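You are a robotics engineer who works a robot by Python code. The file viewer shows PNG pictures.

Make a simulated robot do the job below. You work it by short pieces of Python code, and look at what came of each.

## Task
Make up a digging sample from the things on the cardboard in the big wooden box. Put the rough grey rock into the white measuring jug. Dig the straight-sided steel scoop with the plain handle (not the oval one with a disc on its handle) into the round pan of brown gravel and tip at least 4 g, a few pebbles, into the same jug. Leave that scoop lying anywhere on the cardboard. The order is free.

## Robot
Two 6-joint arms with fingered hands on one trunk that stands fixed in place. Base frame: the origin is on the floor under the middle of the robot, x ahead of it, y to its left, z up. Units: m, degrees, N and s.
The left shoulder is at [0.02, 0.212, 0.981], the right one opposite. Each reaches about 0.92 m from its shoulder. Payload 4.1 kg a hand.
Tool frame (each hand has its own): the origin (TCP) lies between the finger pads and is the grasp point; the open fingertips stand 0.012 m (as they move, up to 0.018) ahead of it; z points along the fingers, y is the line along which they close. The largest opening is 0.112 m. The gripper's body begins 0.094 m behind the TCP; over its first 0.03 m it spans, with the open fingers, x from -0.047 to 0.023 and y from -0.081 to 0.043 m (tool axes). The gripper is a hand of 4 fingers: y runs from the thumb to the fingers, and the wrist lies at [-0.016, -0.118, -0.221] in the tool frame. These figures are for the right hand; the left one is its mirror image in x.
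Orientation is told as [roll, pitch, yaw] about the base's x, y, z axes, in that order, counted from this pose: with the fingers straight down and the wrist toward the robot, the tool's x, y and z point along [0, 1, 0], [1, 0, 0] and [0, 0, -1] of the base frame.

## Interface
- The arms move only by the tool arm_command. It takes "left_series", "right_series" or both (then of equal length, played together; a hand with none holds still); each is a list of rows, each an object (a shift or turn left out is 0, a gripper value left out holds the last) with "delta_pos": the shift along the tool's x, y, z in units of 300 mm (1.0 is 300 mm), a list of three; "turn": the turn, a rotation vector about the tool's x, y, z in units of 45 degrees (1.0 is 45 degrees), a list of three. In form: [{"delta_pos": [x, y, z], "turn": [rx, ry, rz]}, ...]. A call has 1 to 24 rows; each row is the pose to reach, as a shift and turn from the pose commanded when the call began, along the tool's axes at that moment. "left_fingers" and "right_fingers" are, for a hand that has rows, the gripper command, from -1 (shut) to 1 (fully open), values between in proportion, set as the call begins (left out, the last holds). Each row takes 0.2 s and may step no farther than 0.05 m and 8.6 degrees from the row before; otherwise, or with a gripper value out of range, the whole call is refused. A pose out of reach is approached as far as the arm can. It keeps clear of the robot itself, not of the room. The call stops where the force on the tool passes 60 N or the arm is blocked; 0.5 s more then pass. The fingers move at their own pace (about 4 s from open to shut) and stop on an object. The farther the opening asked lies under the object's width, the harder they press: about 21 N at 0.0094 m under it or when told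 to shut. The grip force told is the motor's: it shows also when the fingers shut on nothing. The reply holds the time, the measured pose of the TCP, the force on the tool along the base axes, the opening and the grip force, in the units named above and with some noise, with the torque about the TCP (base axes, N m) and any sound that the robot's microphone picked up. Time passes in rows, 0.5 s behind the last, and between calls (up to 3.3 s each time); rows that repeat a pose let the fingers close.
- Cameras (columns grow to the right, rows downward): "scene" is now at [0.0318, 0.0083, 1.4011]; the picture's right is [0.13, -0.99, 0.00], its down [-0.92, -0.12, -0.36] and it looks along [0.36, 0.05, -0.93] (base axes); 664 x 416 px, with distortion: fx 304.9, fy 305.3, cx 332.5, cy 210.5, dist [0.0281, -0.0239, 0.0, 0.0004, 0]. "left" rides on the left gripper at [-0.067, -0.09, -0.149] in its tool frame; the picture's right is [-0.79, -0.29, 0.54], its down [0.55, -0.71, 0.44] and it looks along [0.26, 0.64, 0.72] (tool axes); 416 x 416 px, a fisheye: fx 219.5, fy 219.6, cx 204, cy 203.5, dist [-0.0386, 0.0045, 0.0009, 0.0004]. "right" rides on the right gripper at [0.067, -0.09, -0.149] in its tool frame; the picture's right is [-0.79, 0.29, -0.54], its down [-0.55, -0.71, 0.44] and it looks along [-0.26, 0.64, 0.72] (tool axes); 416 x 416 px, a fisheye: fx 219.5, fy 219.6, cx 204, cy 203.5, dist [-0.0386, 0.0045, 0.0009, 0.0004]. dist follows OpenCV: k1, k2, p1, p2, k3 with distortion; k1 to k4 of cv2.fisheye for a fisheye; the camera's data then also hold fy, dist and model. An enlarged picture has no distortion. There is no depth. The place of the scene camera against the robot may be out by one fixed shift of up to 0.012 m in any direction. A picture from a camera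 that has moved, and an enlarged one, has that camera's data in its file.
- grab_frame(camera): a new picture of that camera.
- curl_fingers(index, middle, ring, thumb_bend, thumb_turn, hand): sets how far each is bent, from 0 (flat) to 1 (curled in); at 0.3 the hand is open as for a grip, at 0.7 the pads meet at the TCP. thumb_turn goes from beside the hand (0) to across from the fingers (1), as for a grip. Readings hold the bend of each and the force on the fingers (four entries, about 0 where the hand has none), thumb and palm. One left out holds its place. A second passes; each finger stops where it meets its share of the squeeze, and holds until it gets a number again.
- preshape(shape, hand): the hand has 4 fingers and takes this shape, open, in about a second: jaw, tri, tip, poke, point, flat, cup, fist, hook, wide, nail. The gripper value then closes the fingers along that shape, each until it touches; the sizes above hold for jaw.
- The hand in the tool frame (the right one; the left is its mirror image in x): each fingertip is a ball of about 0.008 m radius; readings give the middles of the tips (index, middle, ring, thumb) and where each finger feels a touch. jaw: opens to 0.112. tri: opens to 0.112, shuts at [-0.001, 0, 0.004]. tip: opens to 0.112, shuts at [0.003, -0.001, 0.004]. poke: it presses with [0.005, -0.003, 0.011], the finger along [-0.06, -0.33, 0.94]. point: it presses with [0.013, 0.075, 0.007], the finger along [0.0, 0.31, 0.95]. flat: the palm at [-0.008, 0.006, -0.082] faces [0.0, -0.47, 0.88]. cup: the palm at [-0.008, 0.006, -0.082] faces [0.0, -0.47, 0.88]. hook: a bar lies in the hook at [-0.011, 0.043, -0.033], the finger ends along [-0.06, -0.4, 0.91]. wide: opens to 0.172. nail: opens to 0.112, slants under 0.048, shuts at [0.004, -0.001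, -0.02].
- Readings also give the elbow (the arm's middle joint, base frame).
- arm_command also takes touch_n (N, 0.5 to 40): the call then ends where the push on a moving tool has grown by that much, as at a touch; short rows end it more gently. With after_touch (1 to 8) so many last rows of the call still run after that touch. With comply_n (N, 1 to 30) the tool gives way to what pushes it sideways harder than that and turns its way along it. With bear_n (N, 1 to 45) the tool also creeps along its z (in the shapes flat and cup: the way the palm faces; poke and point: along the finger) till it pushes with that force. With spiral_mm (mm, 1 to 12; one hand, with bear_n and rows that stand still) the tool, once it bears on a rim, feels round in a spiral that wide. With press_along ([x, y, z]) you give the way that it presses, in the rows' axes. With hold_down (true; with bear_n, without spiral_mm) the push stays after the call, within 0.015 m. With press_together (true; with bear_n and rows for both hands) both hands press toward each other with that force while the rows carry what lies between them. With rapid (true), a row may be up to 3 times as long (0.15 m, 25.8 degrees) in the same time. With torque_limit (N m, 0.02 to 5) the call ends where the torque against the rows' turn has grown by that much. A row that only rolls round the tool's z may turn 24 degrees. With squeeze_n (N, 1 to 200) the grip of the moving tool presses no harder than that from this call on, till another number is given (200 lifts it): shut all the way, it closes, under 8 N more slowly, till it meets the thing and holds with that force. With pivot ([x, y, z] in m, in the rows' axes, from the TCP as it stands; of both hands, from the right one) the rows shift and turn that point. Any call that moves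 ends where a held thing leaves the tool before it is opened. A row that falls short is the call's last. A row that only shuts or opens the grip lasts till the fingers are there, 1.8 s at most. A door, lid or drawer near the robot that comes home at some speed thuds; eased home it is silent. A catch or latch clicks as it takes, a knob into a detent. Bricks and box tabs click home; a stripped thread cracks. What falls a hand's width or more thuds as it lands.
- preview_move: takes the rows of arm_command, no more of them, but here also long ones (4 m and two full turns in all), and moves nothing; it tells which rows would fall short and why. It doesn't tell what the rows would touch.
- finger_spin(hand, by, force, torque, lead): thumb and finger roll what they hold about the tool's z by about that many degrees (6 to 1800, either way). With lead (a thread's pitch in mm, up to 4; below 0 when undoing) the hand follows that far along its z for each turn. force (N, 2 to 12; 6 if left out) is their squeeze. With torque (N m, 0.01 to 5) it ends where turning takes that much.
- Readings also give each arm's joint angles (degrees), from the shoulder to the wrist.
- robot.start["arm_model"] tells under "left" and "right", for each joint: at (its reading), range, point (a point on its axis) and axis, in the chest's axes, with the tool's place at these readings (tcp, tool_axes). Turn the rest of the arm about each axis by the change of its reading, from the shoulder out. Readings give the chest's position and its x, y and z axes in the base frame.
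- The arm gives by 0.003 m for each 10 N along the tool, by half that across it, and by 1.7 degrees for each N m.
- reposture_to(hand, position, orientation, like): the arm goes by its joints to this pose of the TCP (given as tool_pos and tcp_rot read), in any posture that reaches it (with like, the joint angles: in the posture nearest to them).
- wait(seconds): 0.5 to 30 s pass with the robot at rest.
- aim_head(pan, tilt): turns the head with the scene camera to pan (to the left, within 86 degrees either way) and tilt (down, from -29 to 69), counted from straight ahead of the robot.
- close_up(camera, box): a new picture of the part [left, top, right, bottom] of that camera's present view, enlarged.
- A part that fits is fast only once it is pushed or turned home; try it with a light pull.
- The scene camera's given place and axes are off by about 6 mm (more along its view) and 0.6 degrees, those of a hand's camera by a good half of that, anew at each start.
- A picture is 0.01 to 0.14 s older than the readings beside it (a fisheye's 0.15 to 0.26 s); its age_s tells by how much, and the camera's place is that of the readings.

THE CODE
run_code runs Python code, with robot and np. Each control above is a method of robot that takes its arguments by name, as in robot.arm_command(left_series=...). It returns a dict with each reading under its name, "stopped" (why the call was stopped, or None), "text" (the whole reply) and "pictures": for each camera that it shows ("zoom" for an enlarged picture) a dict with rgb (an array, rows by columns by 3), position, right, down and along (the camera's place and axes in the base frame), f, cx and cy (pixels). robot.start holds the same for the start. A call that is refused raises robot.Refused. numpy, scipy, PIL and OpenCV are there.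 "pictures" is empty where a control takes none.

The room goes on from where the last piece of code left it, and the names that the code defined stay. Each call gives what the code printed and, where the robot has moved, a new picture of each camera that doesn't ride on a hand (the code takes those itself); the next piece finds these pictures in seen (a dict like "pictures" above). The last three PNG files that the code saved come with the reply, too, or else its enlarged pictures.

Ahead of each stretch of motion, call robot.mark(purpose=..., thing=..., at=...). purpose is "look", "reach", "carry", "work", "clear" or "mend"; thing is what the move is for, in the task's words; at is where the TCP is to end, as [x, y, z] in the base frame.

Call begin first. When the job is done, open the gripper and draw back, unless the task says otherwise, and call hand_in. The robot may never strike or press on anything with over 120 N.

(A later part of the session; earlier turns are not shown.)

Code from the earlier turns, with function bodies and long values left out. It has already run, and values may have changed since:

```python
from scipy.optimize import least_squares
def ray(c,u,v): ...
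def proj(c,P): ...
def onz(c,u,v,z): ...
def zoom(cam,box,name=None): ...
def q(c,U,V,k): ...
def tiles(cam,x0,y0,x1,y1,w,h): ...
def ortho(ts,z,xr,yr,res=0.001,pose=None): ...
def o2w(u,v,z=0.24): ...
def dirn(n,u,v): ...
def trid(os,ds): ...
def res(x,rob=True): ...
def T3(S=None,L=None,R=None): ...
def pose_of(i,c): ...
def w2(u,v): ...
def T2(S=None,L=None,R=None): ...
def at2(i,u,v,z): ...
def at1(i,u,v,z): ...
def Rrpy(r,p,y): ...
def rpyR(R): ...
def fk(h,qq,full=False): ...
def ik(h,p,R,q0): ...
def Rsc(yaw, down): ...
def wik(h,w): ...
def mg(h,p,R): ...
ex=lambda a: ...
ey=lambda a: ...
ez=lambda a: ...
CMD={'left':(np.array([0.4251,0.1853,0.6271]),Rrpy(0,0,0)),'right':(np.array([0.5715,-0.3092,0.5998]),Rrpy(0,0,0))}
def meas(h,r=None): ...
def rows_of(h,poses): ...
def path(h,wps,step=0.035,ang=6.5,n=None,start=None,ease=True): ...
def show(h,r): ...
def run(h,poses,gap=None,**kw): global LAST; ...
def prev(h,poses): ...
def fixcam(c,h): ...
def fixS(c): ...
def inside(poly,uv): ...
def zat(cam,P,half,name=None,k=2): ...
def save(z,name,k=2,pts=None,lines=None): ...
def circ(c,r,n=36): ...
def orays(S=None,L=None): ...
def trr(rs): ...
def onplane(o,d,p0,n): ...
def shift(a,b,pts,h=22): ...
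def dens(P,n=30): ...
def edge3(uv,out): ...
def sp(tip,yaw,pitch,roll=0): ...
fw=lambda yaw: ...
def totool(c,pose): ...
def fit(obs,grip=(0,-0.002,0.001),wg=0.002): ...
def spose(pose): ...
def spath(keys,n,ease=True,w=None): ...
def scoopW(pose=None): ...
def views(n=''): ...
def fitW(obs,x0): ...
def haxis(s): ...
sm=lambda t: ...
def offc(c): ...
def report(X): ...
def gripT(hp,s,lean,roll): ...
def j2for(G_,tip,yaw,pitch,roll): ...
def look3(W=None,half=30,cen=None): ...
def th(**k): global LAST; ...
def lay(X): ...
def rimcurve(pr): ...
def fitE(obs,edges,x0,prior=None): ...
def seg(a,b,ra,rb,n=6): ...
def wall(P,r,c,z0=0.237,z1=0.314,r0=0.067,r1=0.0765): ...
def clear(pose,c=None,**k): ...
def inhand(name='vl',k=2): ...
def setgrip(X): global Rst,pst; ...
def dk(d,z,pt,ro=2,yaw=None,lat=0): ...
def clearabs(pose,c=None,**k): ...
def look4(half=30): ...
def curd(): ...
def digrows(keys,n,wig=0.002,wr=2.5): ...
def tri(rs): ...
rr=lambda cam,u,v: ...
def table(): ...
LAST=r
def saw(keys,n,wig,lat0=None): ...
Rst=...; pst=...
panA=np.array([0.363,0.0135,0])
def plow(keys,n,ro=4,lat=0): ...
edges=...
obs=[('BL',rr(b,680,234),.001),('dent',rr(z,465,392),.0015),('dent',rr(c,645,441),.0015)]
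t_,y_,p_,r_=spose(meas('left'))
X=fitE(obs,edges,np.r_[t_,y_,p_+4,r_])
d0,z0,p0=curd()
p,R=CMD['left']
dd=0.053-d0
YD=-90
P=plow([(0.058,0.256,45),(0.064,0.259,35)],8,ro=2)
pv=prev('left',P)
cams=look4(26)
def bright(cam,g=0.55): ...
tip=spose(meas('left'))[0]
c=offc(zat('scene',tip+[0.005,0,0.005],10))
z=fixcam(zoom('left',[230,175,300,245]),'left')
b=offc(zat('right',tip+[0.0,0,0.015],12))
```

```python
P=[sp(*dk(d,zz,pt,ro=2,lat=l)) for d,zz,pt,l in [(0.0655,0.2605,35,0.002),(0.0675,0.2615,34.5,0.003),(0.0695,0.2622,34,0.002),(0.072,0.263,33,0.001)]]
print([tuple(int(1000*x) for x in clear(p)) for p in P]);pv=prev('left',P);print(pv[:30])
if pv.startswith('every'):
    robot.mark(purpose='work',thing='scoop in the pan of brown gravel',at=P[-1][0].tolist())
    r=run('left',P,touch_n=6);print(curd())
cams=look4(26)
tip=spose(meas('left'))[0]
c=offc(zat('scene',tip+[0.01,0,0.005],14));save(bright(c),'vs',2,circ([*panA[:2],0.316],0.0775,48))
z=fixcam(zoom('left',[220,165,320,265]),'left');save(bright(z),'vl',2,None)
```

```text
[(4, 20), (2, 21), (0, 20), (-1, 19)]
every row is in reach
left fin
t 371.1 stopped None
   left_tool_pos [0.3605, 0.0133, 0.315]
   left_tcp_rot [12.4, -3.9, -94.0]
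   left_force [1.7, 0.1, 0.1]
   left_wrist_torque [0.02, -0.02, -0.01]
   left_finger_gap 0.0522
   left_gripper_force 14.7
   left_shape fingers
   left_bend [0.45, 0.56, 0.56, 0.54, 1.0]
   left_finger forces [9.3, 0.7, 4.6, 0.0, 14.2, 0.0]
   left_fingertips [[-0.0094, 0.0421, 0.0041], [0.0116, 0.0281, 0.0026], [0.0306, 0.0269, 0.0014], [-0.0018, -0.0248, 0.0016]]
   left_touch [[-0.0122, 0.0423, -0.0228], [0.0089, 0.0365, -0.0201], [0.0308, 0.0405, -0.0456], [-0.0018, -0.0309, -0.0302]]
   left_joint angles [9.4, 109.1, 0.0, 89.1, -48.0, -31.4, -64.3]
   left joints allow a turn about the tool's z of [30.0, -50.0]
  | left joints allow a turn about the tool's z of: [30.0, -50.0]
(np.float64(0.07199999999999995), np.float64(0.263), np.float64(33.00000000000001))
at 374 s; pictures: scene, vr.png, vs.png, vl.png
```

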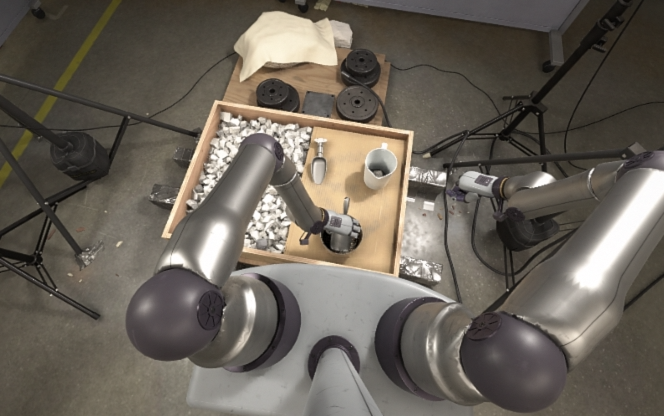

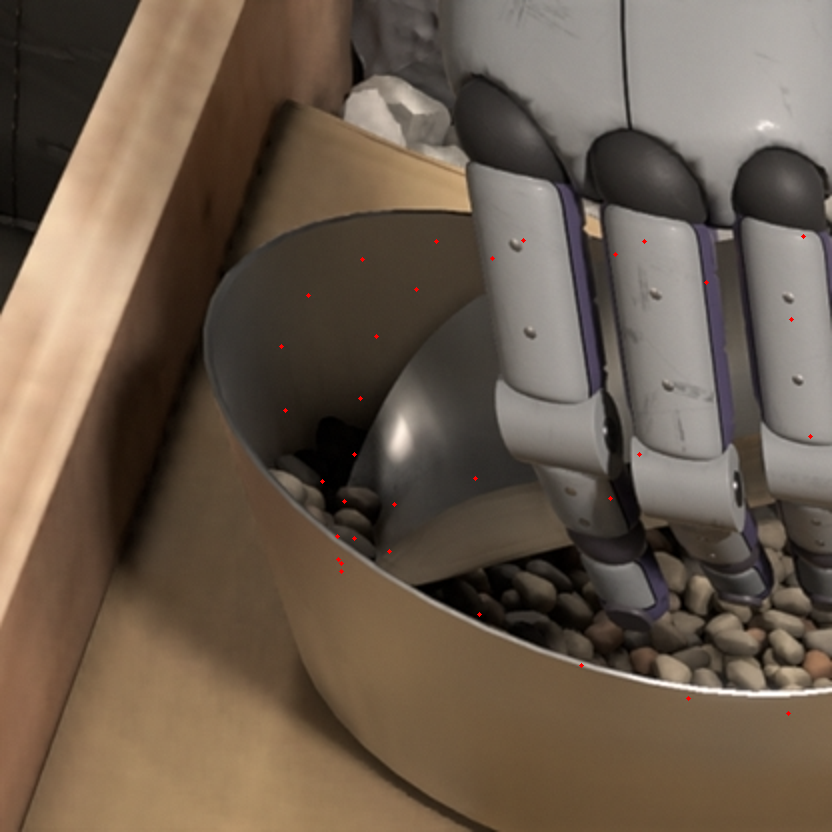

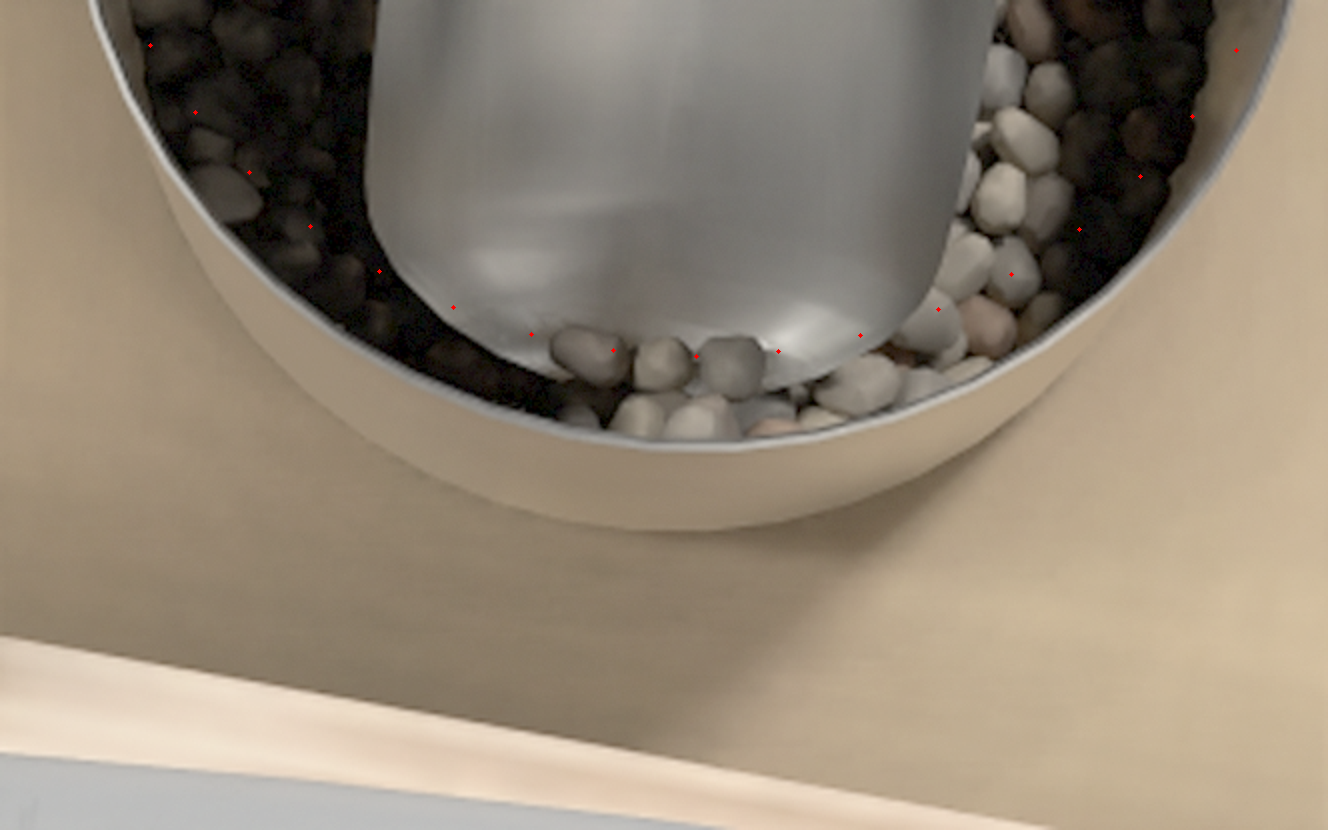

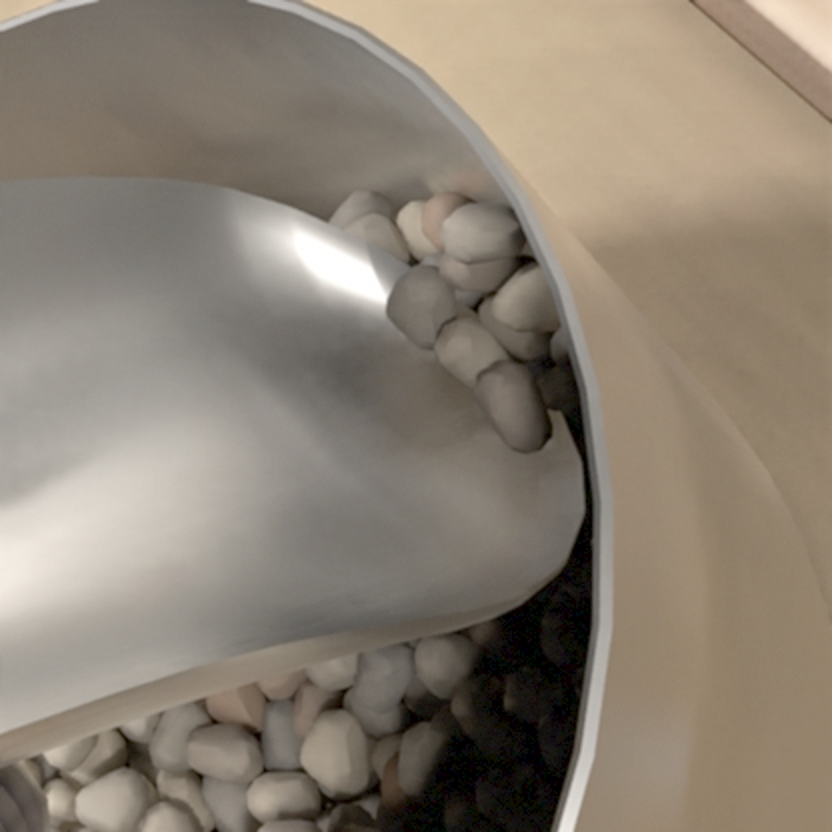

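```python
for n,(l,s) in {'topA':((482,228),(700,420)),'topB':((527,297),(640,420)),'or':((450,218),(775,440)),'cr':((420,232),(820,425)),'g':((378,240),(860,385)),'l1':((421,305),(732,367)),'l2':((470,350),(662,364)),'l3':((512,405),(590,355))}.items():
    print(n,tri([rr(z,*l),rr(c,*s)]))
def panfit(c,E):
    rim=[rr(c,*e) for e in E];pts=np.array([o+d*(0.316-o[2])/d[2] for o,d in rim]);s=least_squares(lambda x:np.hypot(*(pts[:,:2]-x[:2]).T)-0.0775,panA[:2]);print('pan',s.x,panA,s.fun.round(4));return s.x
pc=panfit(c,[(97,10),(145,130),(230,245),(360,345),(520,415),(700,447),(850,428),(1000,365),(1130,272),(1230,150),(1283,20)])
print(spose(meas('left')),'mm/px scene',1000*np.linalg.norm(np.array(c['position'])-tip)/c['f']/2,'left',1000*np.linalg.norm(np.array(z['position'])-tip)/z['f']/2)
```

```text
topA (array([0.2839, 0.0019, 0.2845]), [0.0015, 0.0015])
topB (array([0.2851, 0.0092, 0.2786]), [0.0007, 0.0007])
or (array([ 0.2855, -0.0081,  0.2766]), [0.0005, 0.0005])
cr (array([ 0.2896, -0.0136,  0.2714]), [0.0002, 0.0002])
g (array([ 0.295 , -0.018 ,  0.2708]), [0.0008, 0.0008])
l1 (array([ 0.2946, -0.0016,  0.2759]), [0.0001, 0.0001])
l2 (array([0.2939, 0.0072, 0.275 ]), [0.0002, 0.0002])
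l3 (array([0.2941, 0.0164, 0.2747]), [0.0, 0.0])
pan [0.3521 0.0122] [0.363  0.0135 0.    ] [-0.0003  0.0002  0.0002 -0.0004 -0.0004  0.0004  0.0004 -0.0002 -0.      0.0002 -0.0004]
(array([0.2902, 0.0122, 0.2652]), np.float64(-89.70072898085245), np.float64(32.334790830453215), np.float64(1.9282685493783012)) mm/px scene 0.12881980986149938 left 0.13061996312342525
at 374 s; pictures: none, as the robot has not moved
```

```python
pan0=np.array([0.3645,0.0145]);panA=np.array([*pc,0]);print(curd())
P=plow([(0.050,0.263,37),(0.030,0.261,44),(0.012,0.258,50)],7,ro=2);print([tuple(int(1000*x) for x in clear(p)) for p in P]);pv=prev('left',P);print(pv[:30])
if pv.startswith('every'):
    robot.mark(purpose='work',thing='scoop in the pan of brown gravel',at=P[-1][0].tolist())
    r=run('left',P,touch_n=6);print(curd())
def look5():
    cams=look4(30);tip=spose(meas('left'))[0]
    c=offc(zat('scene',tip+[-0.01,0,0.005],17));save(bright(c,.7),'vs',2,circ([*panA[:2],0.316],0.0775,48))
    z=fixcam(zoom('left',[205,150,335,280]),'left');save(bright(z,.7),'vl',2,scoopW());return z,cams[1],c
z,b,c=look5()
```

```text
(np.float64(0.06112659852508984), np.float64(0.263), np.float64(33.00000000000001))
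[(15, 18), (20, 17), (25, 18), (28, 17), (32, 15), (33, 12), (31, 9)]
every row is in reach
left fin
t 379.1 stopped None
   left_tool_pos [0.3923, 0.0116, 0.3285]
   left_tcp_rot [29.3, -2.1, -95.1]
   left_force [-0.1, -0.8, -1.0]
   left_wrist_torque [-0.01, -0.03, 0.03]
   left_finger_gap 0.0521
   left_gripper_force 13.7
   left_shape fingers
   left_bend [0.45, 0.56, 0.56, 0.55, 1.0]
   left_finger forces [8.9, 0.9, 4.4, 0.1, 13.8, 0.0]
   left_fingertips [[-0.0103, 0.043, 0.0039], [0.0116, 0.0281, 0.0026], [0.0306, 0.0269, 0.0014], [-0.0027, -0.0242, 0.0008]]
   left_touch [[-0.0122, 0.0421, -0.0237], [0.009, 0.0364, -0.02], [0.0314, 0.04, -0.045], [-0.0032, -0.0309, -0.0295]]
   left_joint angles [8.6, 110.2, 0.0, 91.8, -37.1, -46.0, -85.1]
   left joints allow a turn about the tool's z of [60.0, -30.0]
  | left joints allow a turn about the tool's z of: [60.0, -30.0]
(np.float64(0.01200000000000001), np.float64(0.25799999999999995), np.float64(49.99999999999999))
at 382 s; pictures: scene, vr.png, vs.png, vl.png
```

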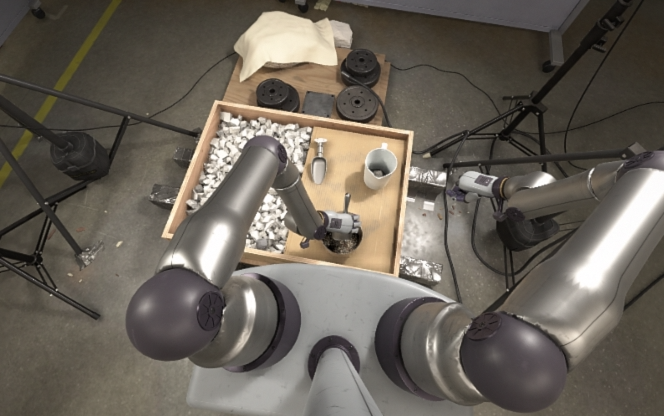

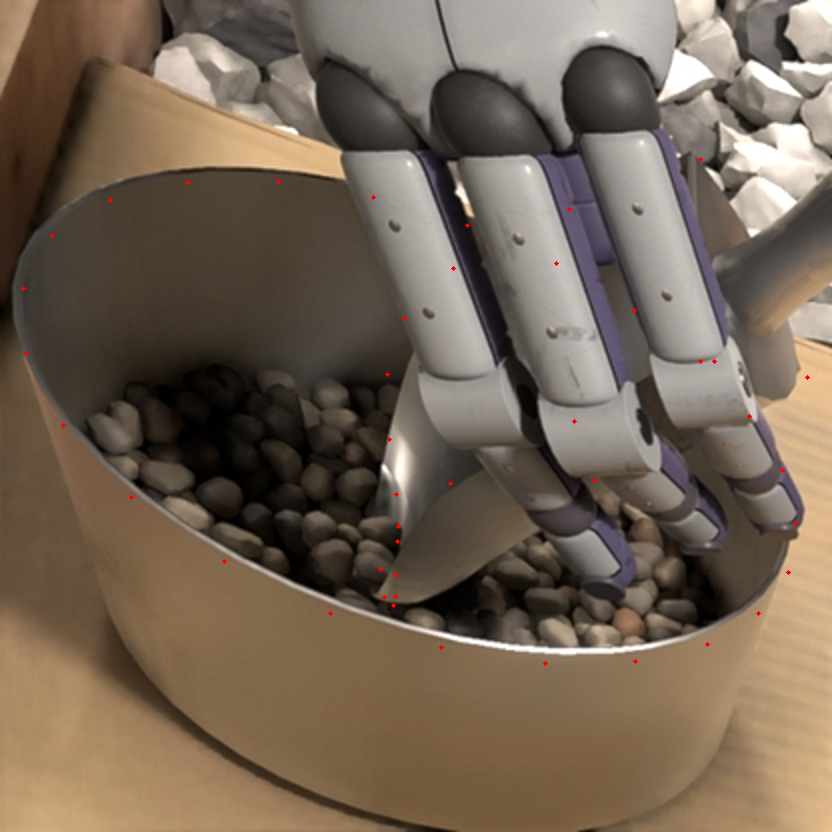

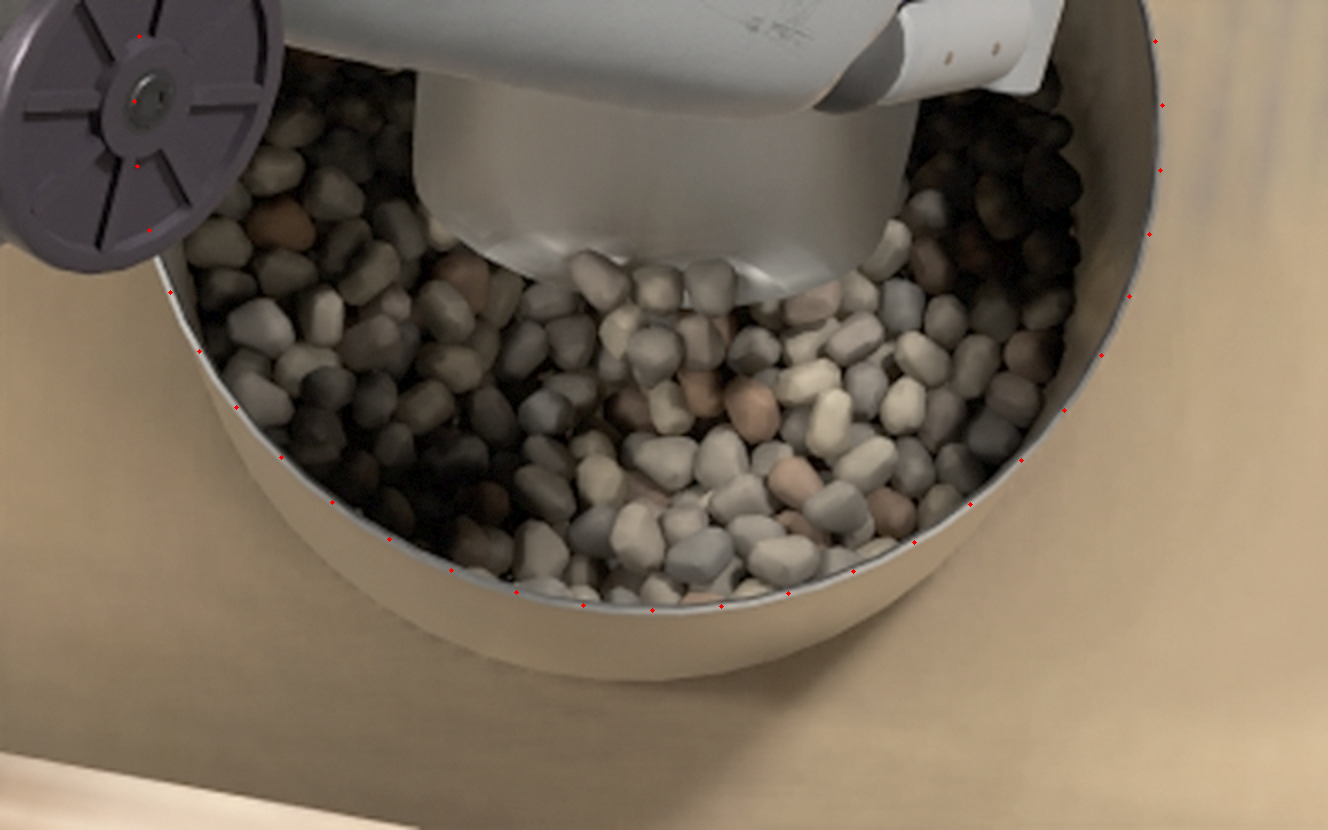

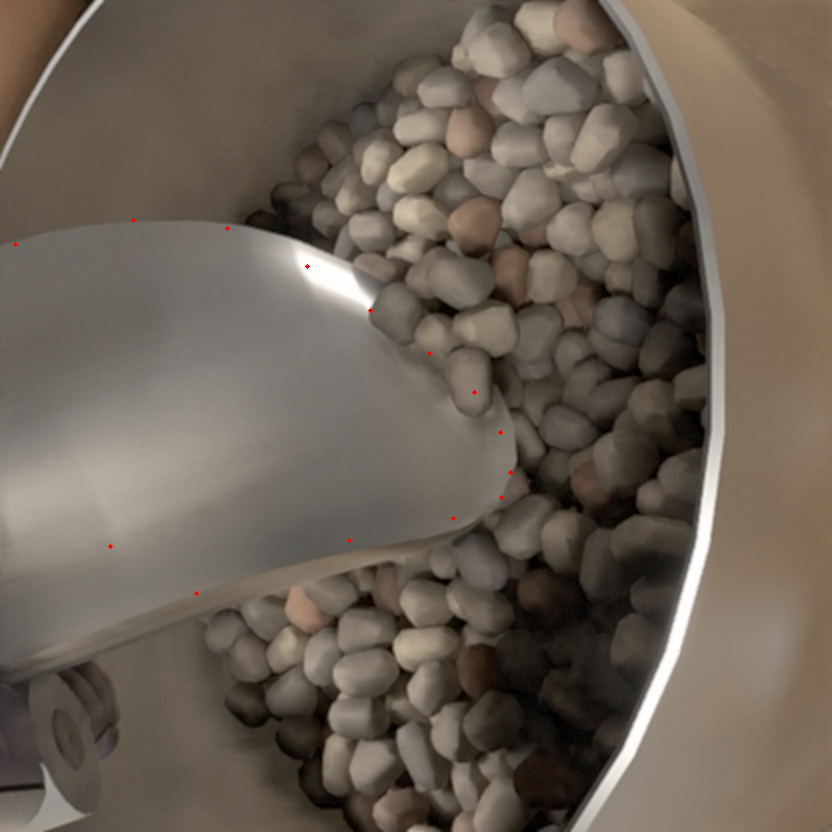

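```python
P=[sp(*dk(d,zz,pt,ro=2,lat=l)) for d,zz,pt,l in [(0.007,0.256,53,0),(0.003,0.254,56,0),(0.001,0.2515,58,0.002),(0.003,0.249,58,-0.003),(0.005,0.247,58,0.003),(0.007,0.2455,58,-0.003),(0.009,0.245,58,0.002),(0.012,0.245,57,0)]]
print([tuple(int(1000*x) for x in clear(p)) for p in P]);pv=prev('left',P);print(pv[:30])
if pv.startswith('every'):
    robot.mark(purpose='work',thing='scoop in the pan of brown gravel',at=P[-1][0].tolist())
    r=run('left',P,touch_n=9);print(curd())
z,b,c=look5()
```

```text
[(31, 9), (32, 9), (32, 10), (32, 7), (33, 12), (33, 9), (32, 14), (34, 13)]
every row is in reach
left fin
t 387.5 stopped None
   left_tool_pos [0.3838, 0.0132, 0.3222]
   left_tcp_rot [36.2, -1.7, -95.2]
   left_force [0.6, 1.0, 0.9]
   left_wrist_torque [0.02, 0.04, 0.01]
   left_finger_gap 0.0517
   left_gripper_force 14.9
   left_shape fingers
   left_bend [0.45, 0.56, 0.56, 0.55, 1.0]
   left_finger forces [9.1, 0.8, 5.5, 0.1, 14.5, 0.0]
   left_fingertips [[-0.0107, 0.0421, 0.0036], [0.0116, 0.0281, 0.0026], [0.0306, 0.0269, 0.0014], [-0.0027, -0.0242, 0.0008]]
   left_touch [[-0.0122, 0.0421, -0.0251], [0.0085, 0.0364, -0.0206], [0.0311, 0.0399, -0.0453], [-0.0032, -0.0311, -0.0307]]
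   left_joint angles [10.9, 113.6, 0.0, 91.8, -36.4, -53.5, -93.6]
   left joints allow a turn about the tool's z of [60.0, -20.0]
  | left joints allow a turn about the tool's z of: [60.0, -20.0]
(np.float64(0.01200000000000001), np.float64(0.24499999999999994), np.float64(56.99999999999999))
at 390 s; pictures: scene, vr.png, vs.png, vl.png
```

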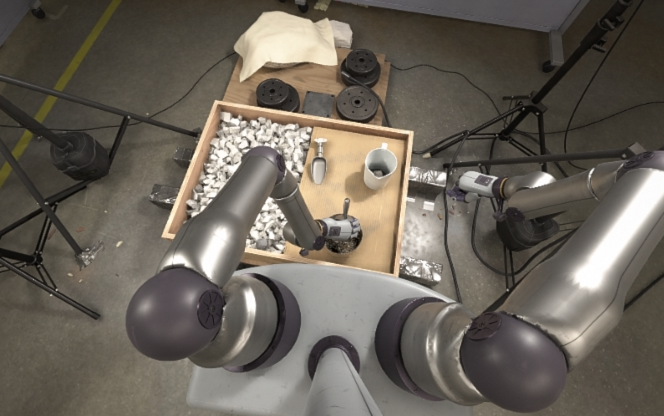

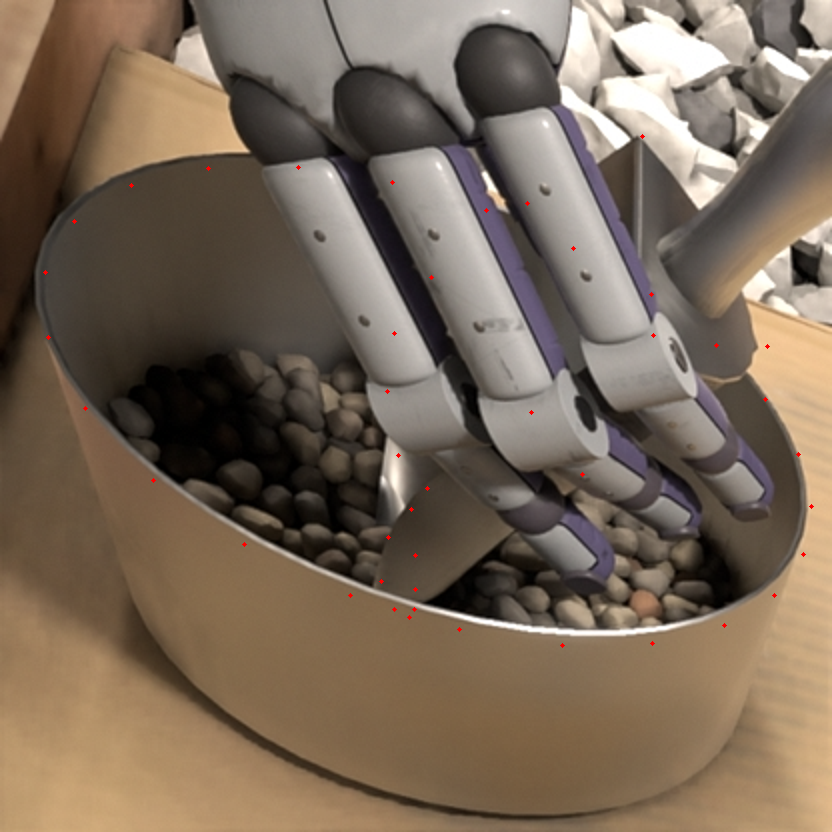

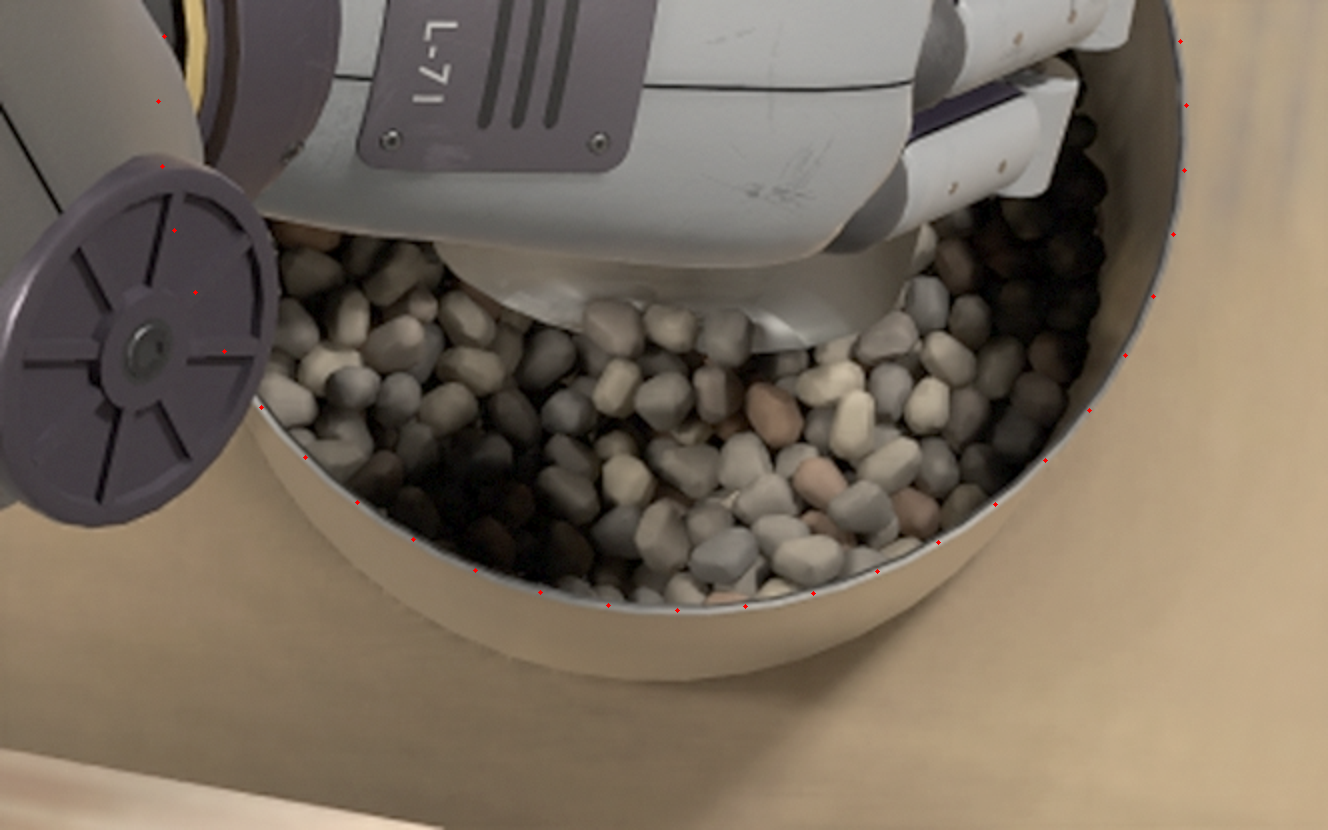

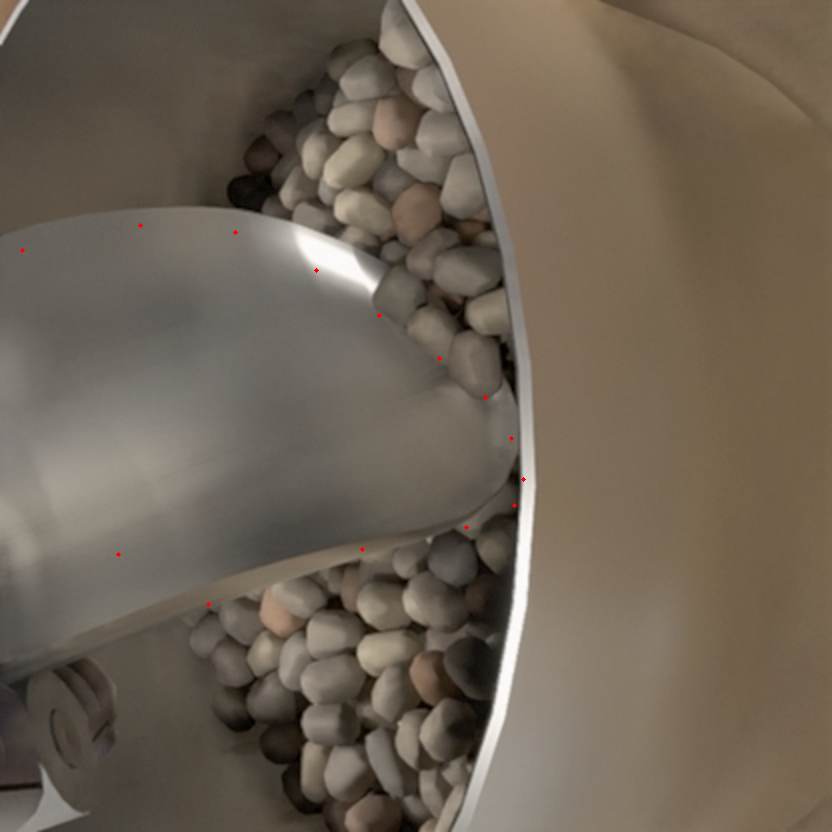

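```python
for n,(l,s) in {'l1':((400,293),(725,337)),'l2':((434,329),(671,327)),'l3':((475,362),(613,326)),'grey':((467,270),(664,400)),'cream':((497,312),(617,388)),'orange':((416,213),(775,414)),'pink':((396,122),(819,482)),'cr':((364,208),(830,382)),'cr2':((353,160),(853,424)),'w':((468,183),(745,460))}.items():
    print(n,tri([rr(z,*l),rr(c,*s)]))
edges=[rr(z,*e) for e in [(10,232),(100,211),(190,206),(290,223),(370,255),(505,385),(518,430),(503,485),(450,524),(350,541),(230,573),(120,620)]]
edges+=[rr(c,*e) for e in [(437,250),(480,292),(560,328),(780,352),(850,337),(895,305)]]+[rr(b,*e) for e in [(384,450),(377,510),(440,470),(400,515),(380,560)]]
obs=[('BL',rr(b,638,137),.001)]
t_,y_,p_,r_=spose(meas('left'));print(t_,y_,p_,r_)
X=fitE(obs,edges,np.r_[t_,y_,p_-3,r_]);report(X)
q0=LAST['left_joint angles']
for pt in [60,65,70,75,80]:
    for d in [0.0,0.04]:
        ps=sp(*dk(d,0.246,pt,ro=2));print(pt,d,ik('left',*ps,q0),clear(ps))
```

```text
l1 (array([ 0.3303, -0.0008,  0.2633]), [0.0007, 0.0007])
l2 (array([0.331 , 0.0077, 0.262 ]), [0.0009, 0.0009])
l3 (array([0.3301, 0.0167, 0.2611]), [0.001, 0.001])
grey (array([0.3193, 0.0075, 0.2631]), [0.0005, 0.0005])
cream (array([0.3208, 0.0151, 0.2617]), [0.0002, 0.0002])
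orange (array([ 0.3203, -0.0099,  0.2599]), [0.0004, 0.0004])
pink (array([ 0.3089, -0.0178,  0.266 ]), [0.0005, 0.0005])
cr (array([ 0.3254, -0.0179,  0.2625]), [0.0009, 0.0009])
cr2 (array([ 0.3186, -0.022 ,  0.2662]), [0.0006, 0.0006])
w (array([ 0.3124, -0.0062,  0.2574]), [0.001, 0.001])
[0.3396 0.0124 0.2481] -89.88816792372779 56.20552299587813 2.1626874124247717
[  0.3336   0.0137   0.25   -93.8887  53.9218   4.943 ] rms 0.8207774826341114 1.6722046895074132
BL [0.3831 0.0426 0.3768] tool [ 0.0301 -0.0276 -0.0467]
BR [ 0.3835 -0.0273  0.3738] tool [ 0.0324  0.0418 -0.0387]
tip [0.3336 0.0137 0.25  ] tool [-0.0831  0.0019  0.0288]
grip [0.4078 0.0073 0.3904] tool [ 0.0599  0.0057 -0.0405]
ball [0.4351 0.0055 0.4342] tool [ 0.1079  0.0063 -0.0597]
dent [0.3339 0.0136 0.2522] tool [-0.0815  0.0021  0.0272]
[[ 0.9524  0.0272  0.3035]
 [ 0.0105  0.9925 -0.1219]
 [-0.3045  0.1193  0.945 ]]
60 0.0 (array([ 11.9, 114.6,   0. ,  90.7, -37.4, -55.9, -96.3]), 0.0) (np.float64(0.0322), np.float64(0.0088))
60 0.04 (array([  13.7,  116.1,    0. ,   95.6,  -36.2,  -60.5, -101.7]), 0.0) (np.float64(0.0143), np.float64(0.022))
65 0.0 (array([  13.5,  116.4,    0. ,   91.6,  -37.9,  -61.3, -102.1]), 0.0) (np.float64(0.0357), np.float64(0.0145))
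65 0.04 (array([  16. ,  118. ,    0. ,   96.3,  -37.6,  -65.5, -107.5]), 0.014) (np.float64(0.0114), np.float64(0.0203))
70 0.0 (array([  15.8,  118. ,    0. ,   92.3,  -39.5,  -65.7, -107.6]), 0.197) (np.float64(0.0343), np.float64(0.0199))
70 0.04 (array([  19.2,  118. ,    0. ,   98.1,  -40.5,  -67.5, -112.8]), 0.972) (np.float64(0.0077), np.float64(0.0168))
75 0.0 (array([  18.6,  118. ,    0. ,   94.2,  -42.3,  -67.8, -112.6]), 1.182) (np.float64(0.0325), np.float64(0.0247))
75 0.04 (array([  23.2,  118. ,    0. ,   99.6,  -44.4,  -68.4, -118.2]), 1.955) (np.float64(0.0041), np.float64(0.0128))
80 0.0 (array([  22.1,  118. ,    0. ,   95.6,  -45.9,  -69. , -117.6]), 2.201) (np.float64(0.0305), np.float64(0.0219))
80 0.04 (array([  27.9,  118. ,    0. ,  100.7,  -49. ,  -68.4, -123.6]), 2.951) (np.float64(0.0004), np.float64(0.009))
at 390 s; pictures: none, as the robot has not moved
```

```python
Rst1,pst1=Rst.copy(),pst.copy()   # lie at the ring finger's stop
P=[sp(*dk(d,zz,pt,ro=2,lat=l)) for d,zz,pt,l in [(0.009,0.244,60,-0.003),(0.007,0.2425,63,0.004),(0.007,0.241,64,-0.004),(0.008,0.2395,64,0.004),(0.009,0.2385,64,-0.004),(0.010,0.2375,64,0.004),(0.011,0.237,64,-0.003),(0.013,0.237,64,0.001)]]
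print([tuple(int(1000*x) for x in clear(p)) for p in P]);pv=prev('left',P);print(pv[:30])
if pv.startswith('every'):
    robot.mark(purpose='work',thing='scoop in the pan of brown gravel',at=P[-1][0].tolist())
    r=run('left',P,touch_n=9);print(curd())
z,b,c=look5()
```

```text
[(32, 12), (29, 18), (30, 13), (28, 20), (29, 13), (27, 20), (29, 14), (29, 18)]
every row is in reach
left fin
t 396.3 stopped None
   left_tool_pos [0.3744, 0.012, 0.3195]
   left_tcp_rot [43.2, -1.1, -95.4]
   left_force [3.2, 0.6, 8.0]
   left_wrist_torque [0.01, 0.16, -0.03]
   left_finger_gap 0.0513
   left_gripper_force 15.4
   left_shape fingers
   left_bend [0.46, 0.56, 0.55, 0.55, 1.0]
   left_finger forces [8.5, 0.9, 6.7, 0.1, 15.2, 0.0]
   left_fingertips [[-0.0107, 0.0421, 0.0036], [0.0116, 0.0281, 0.0026], [0.0305, 0.0277, 0.0012], [-0.0007, -0.0247, 0.001]]
   left_touch [[-0.0122, 0.0422, -0.0257], [0.0097, 0.0355, -0.0208], [0.0331, 0.0408, -0.0448], [-0.0007, -0.0311, -0.0311]]
   left_joint angles [13.7, 116.9, 0.0, 91.6, -37.4, -60.5, -101.4]
   left joints allow a turn about the tool's z of [60.0, 0.0]
  | left joints allow a turn about the tool's z of: [60.0, 0.0]
(np.float64(0.013000000000000012), np.float64(0.237), np.float64(64.00000000000001))
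at 399 s; pictures: scene, vr.png, vs.png, vl.png
```

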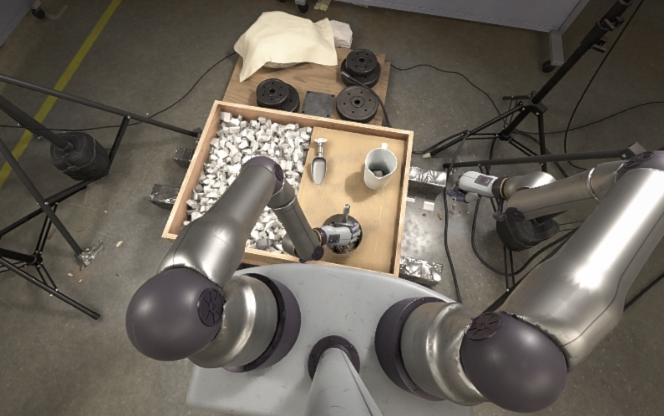

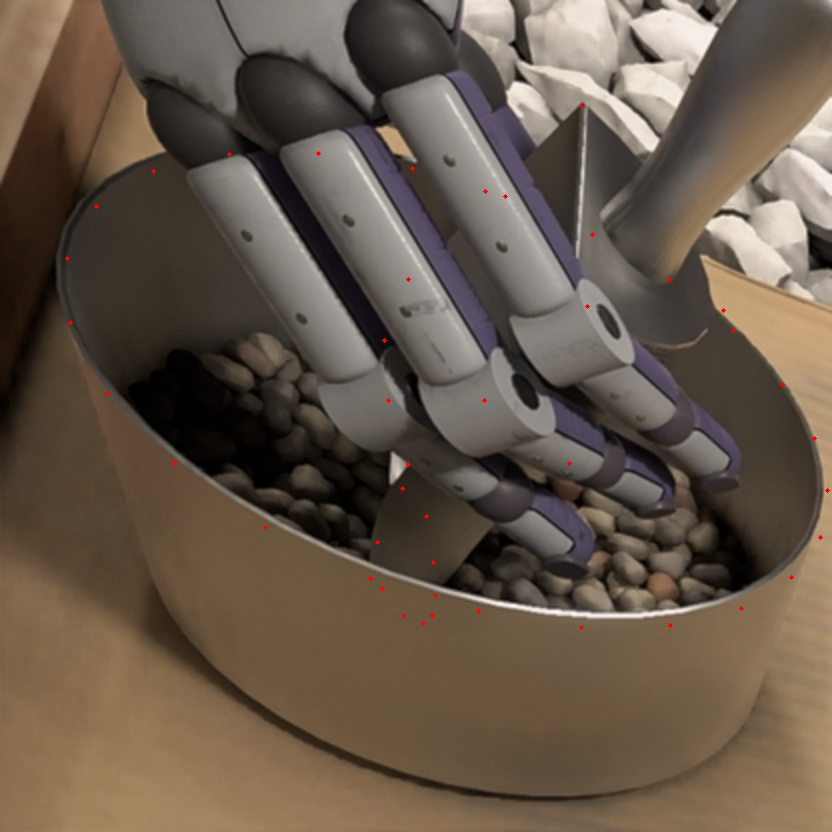

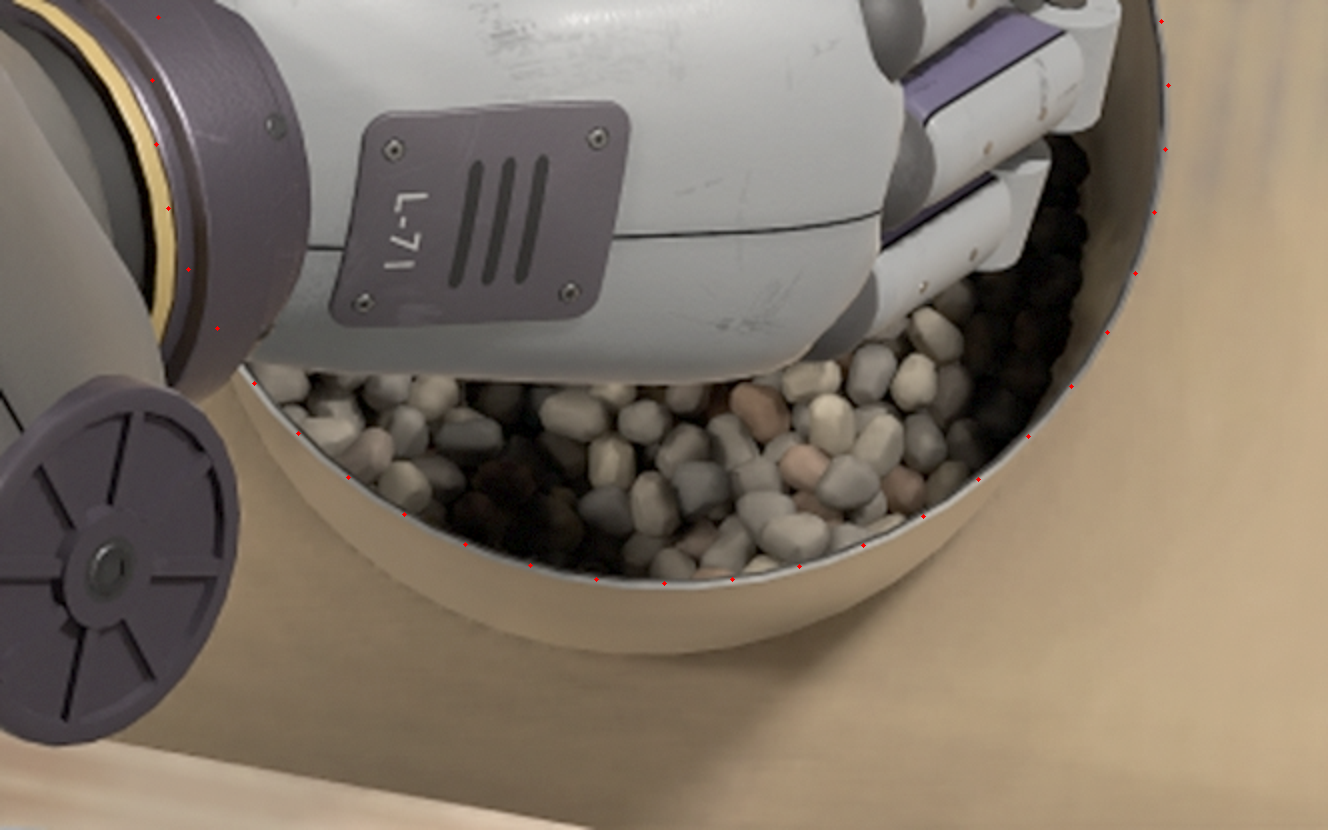

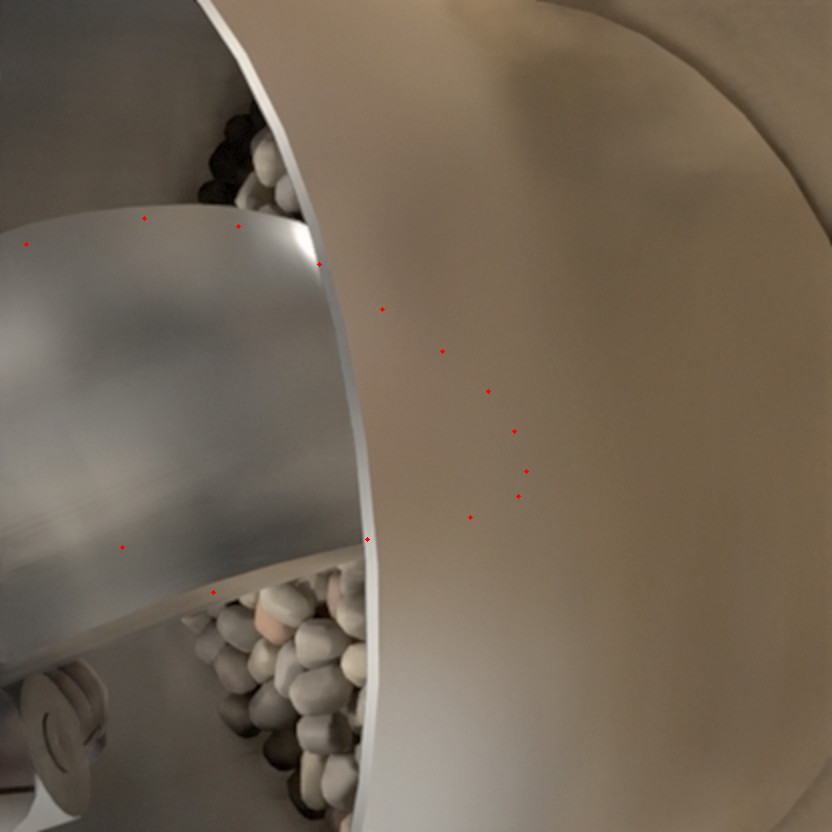

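```python
print(spose(meas('left')))
P=plow([(0.017,0.2395,63.5),(0.036,0.240,60),(0.046,0.242,52)],11,ro=2,lat=0.001);print([tuple(int(1000*x) for x in clear(p)) for p in P]);pv=prev('left',P);print(pv[:30])
if pv.startswith('every'):
    robot.mark(purpose='work',thing='scoop in the pan of brown gravel',at=P[-1][0].tolist())
    r=run('left',P,touch_n=11);print(curd(),spose(meas('left')))
z,b,c=look5()
```

```text
(array([0.3396, 0.0112, 0.2406]), np.float64(-89.79879251062056), np.float64(63.22874039673701), np.float64(2.0261422552089803))
[(27, 19), (26, 20), (24, 20), (23, 20), (21, 20), (19, 20), (17, 20), (15, 19), (14, 19), (13, 19), (12, 18)]
every row is in reach
left fin
resync; off by [ 0.0042 -0.0009  0.0051]
t 405.0 stopped None
   left_tool_pos [0.3598, 0.011, 0.3177]
   left_tcp_rot [31.9, -2.0, -94.8]
   left_force [6.0, 0.8, 6.8]
   left_wrist_torque [0.01, -0.06, -0.01]
   left_finger_gap 0.0529
   left_gripper_force 17.6
   left_shape fingers
   left_bend [0.45, 0.56, 0.55, 0.55, 1.0]
   left_finger forces [9.2, 0.9, 8.9, 0.0, 16.7, 0.0]
   left_fingertips [[-0.0098, 0.0427, 0.0042], [0.0116, 0.0281, 0.0026], [0.0305, 0.0277, 0.0012], [-0.001, -0.0241, 0.001]]
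   left_touch [[-0.0121, 0.0421, -0.0205], [0.0075, 0.0357, -0.0202], [0.0321, 0.0407, -0.0489], [-0.002, -0.0312, -0.03]]
   left_joint angles [10.7, 113.7, 0.0, 93.6, -35.3, -52.0, -92.0]
   left joints allow a turn about the tool's z of [60.0, -20.0]
  | left joints allow a turn about the tool's z of: [60.0, -20.0]
(np.float64(0.04192246044179021), np.float64(0.24717494735600942), np.float64(51.898237553426725)) (array([0.3102, 0.0101, 0.2472]), np.float64(-89.75044793462297), np.float64(51.898237553426725), np.float64(2.3150073110497096))
at 407 s; pictures: scene, vr.png, vs.png, vl.png
```

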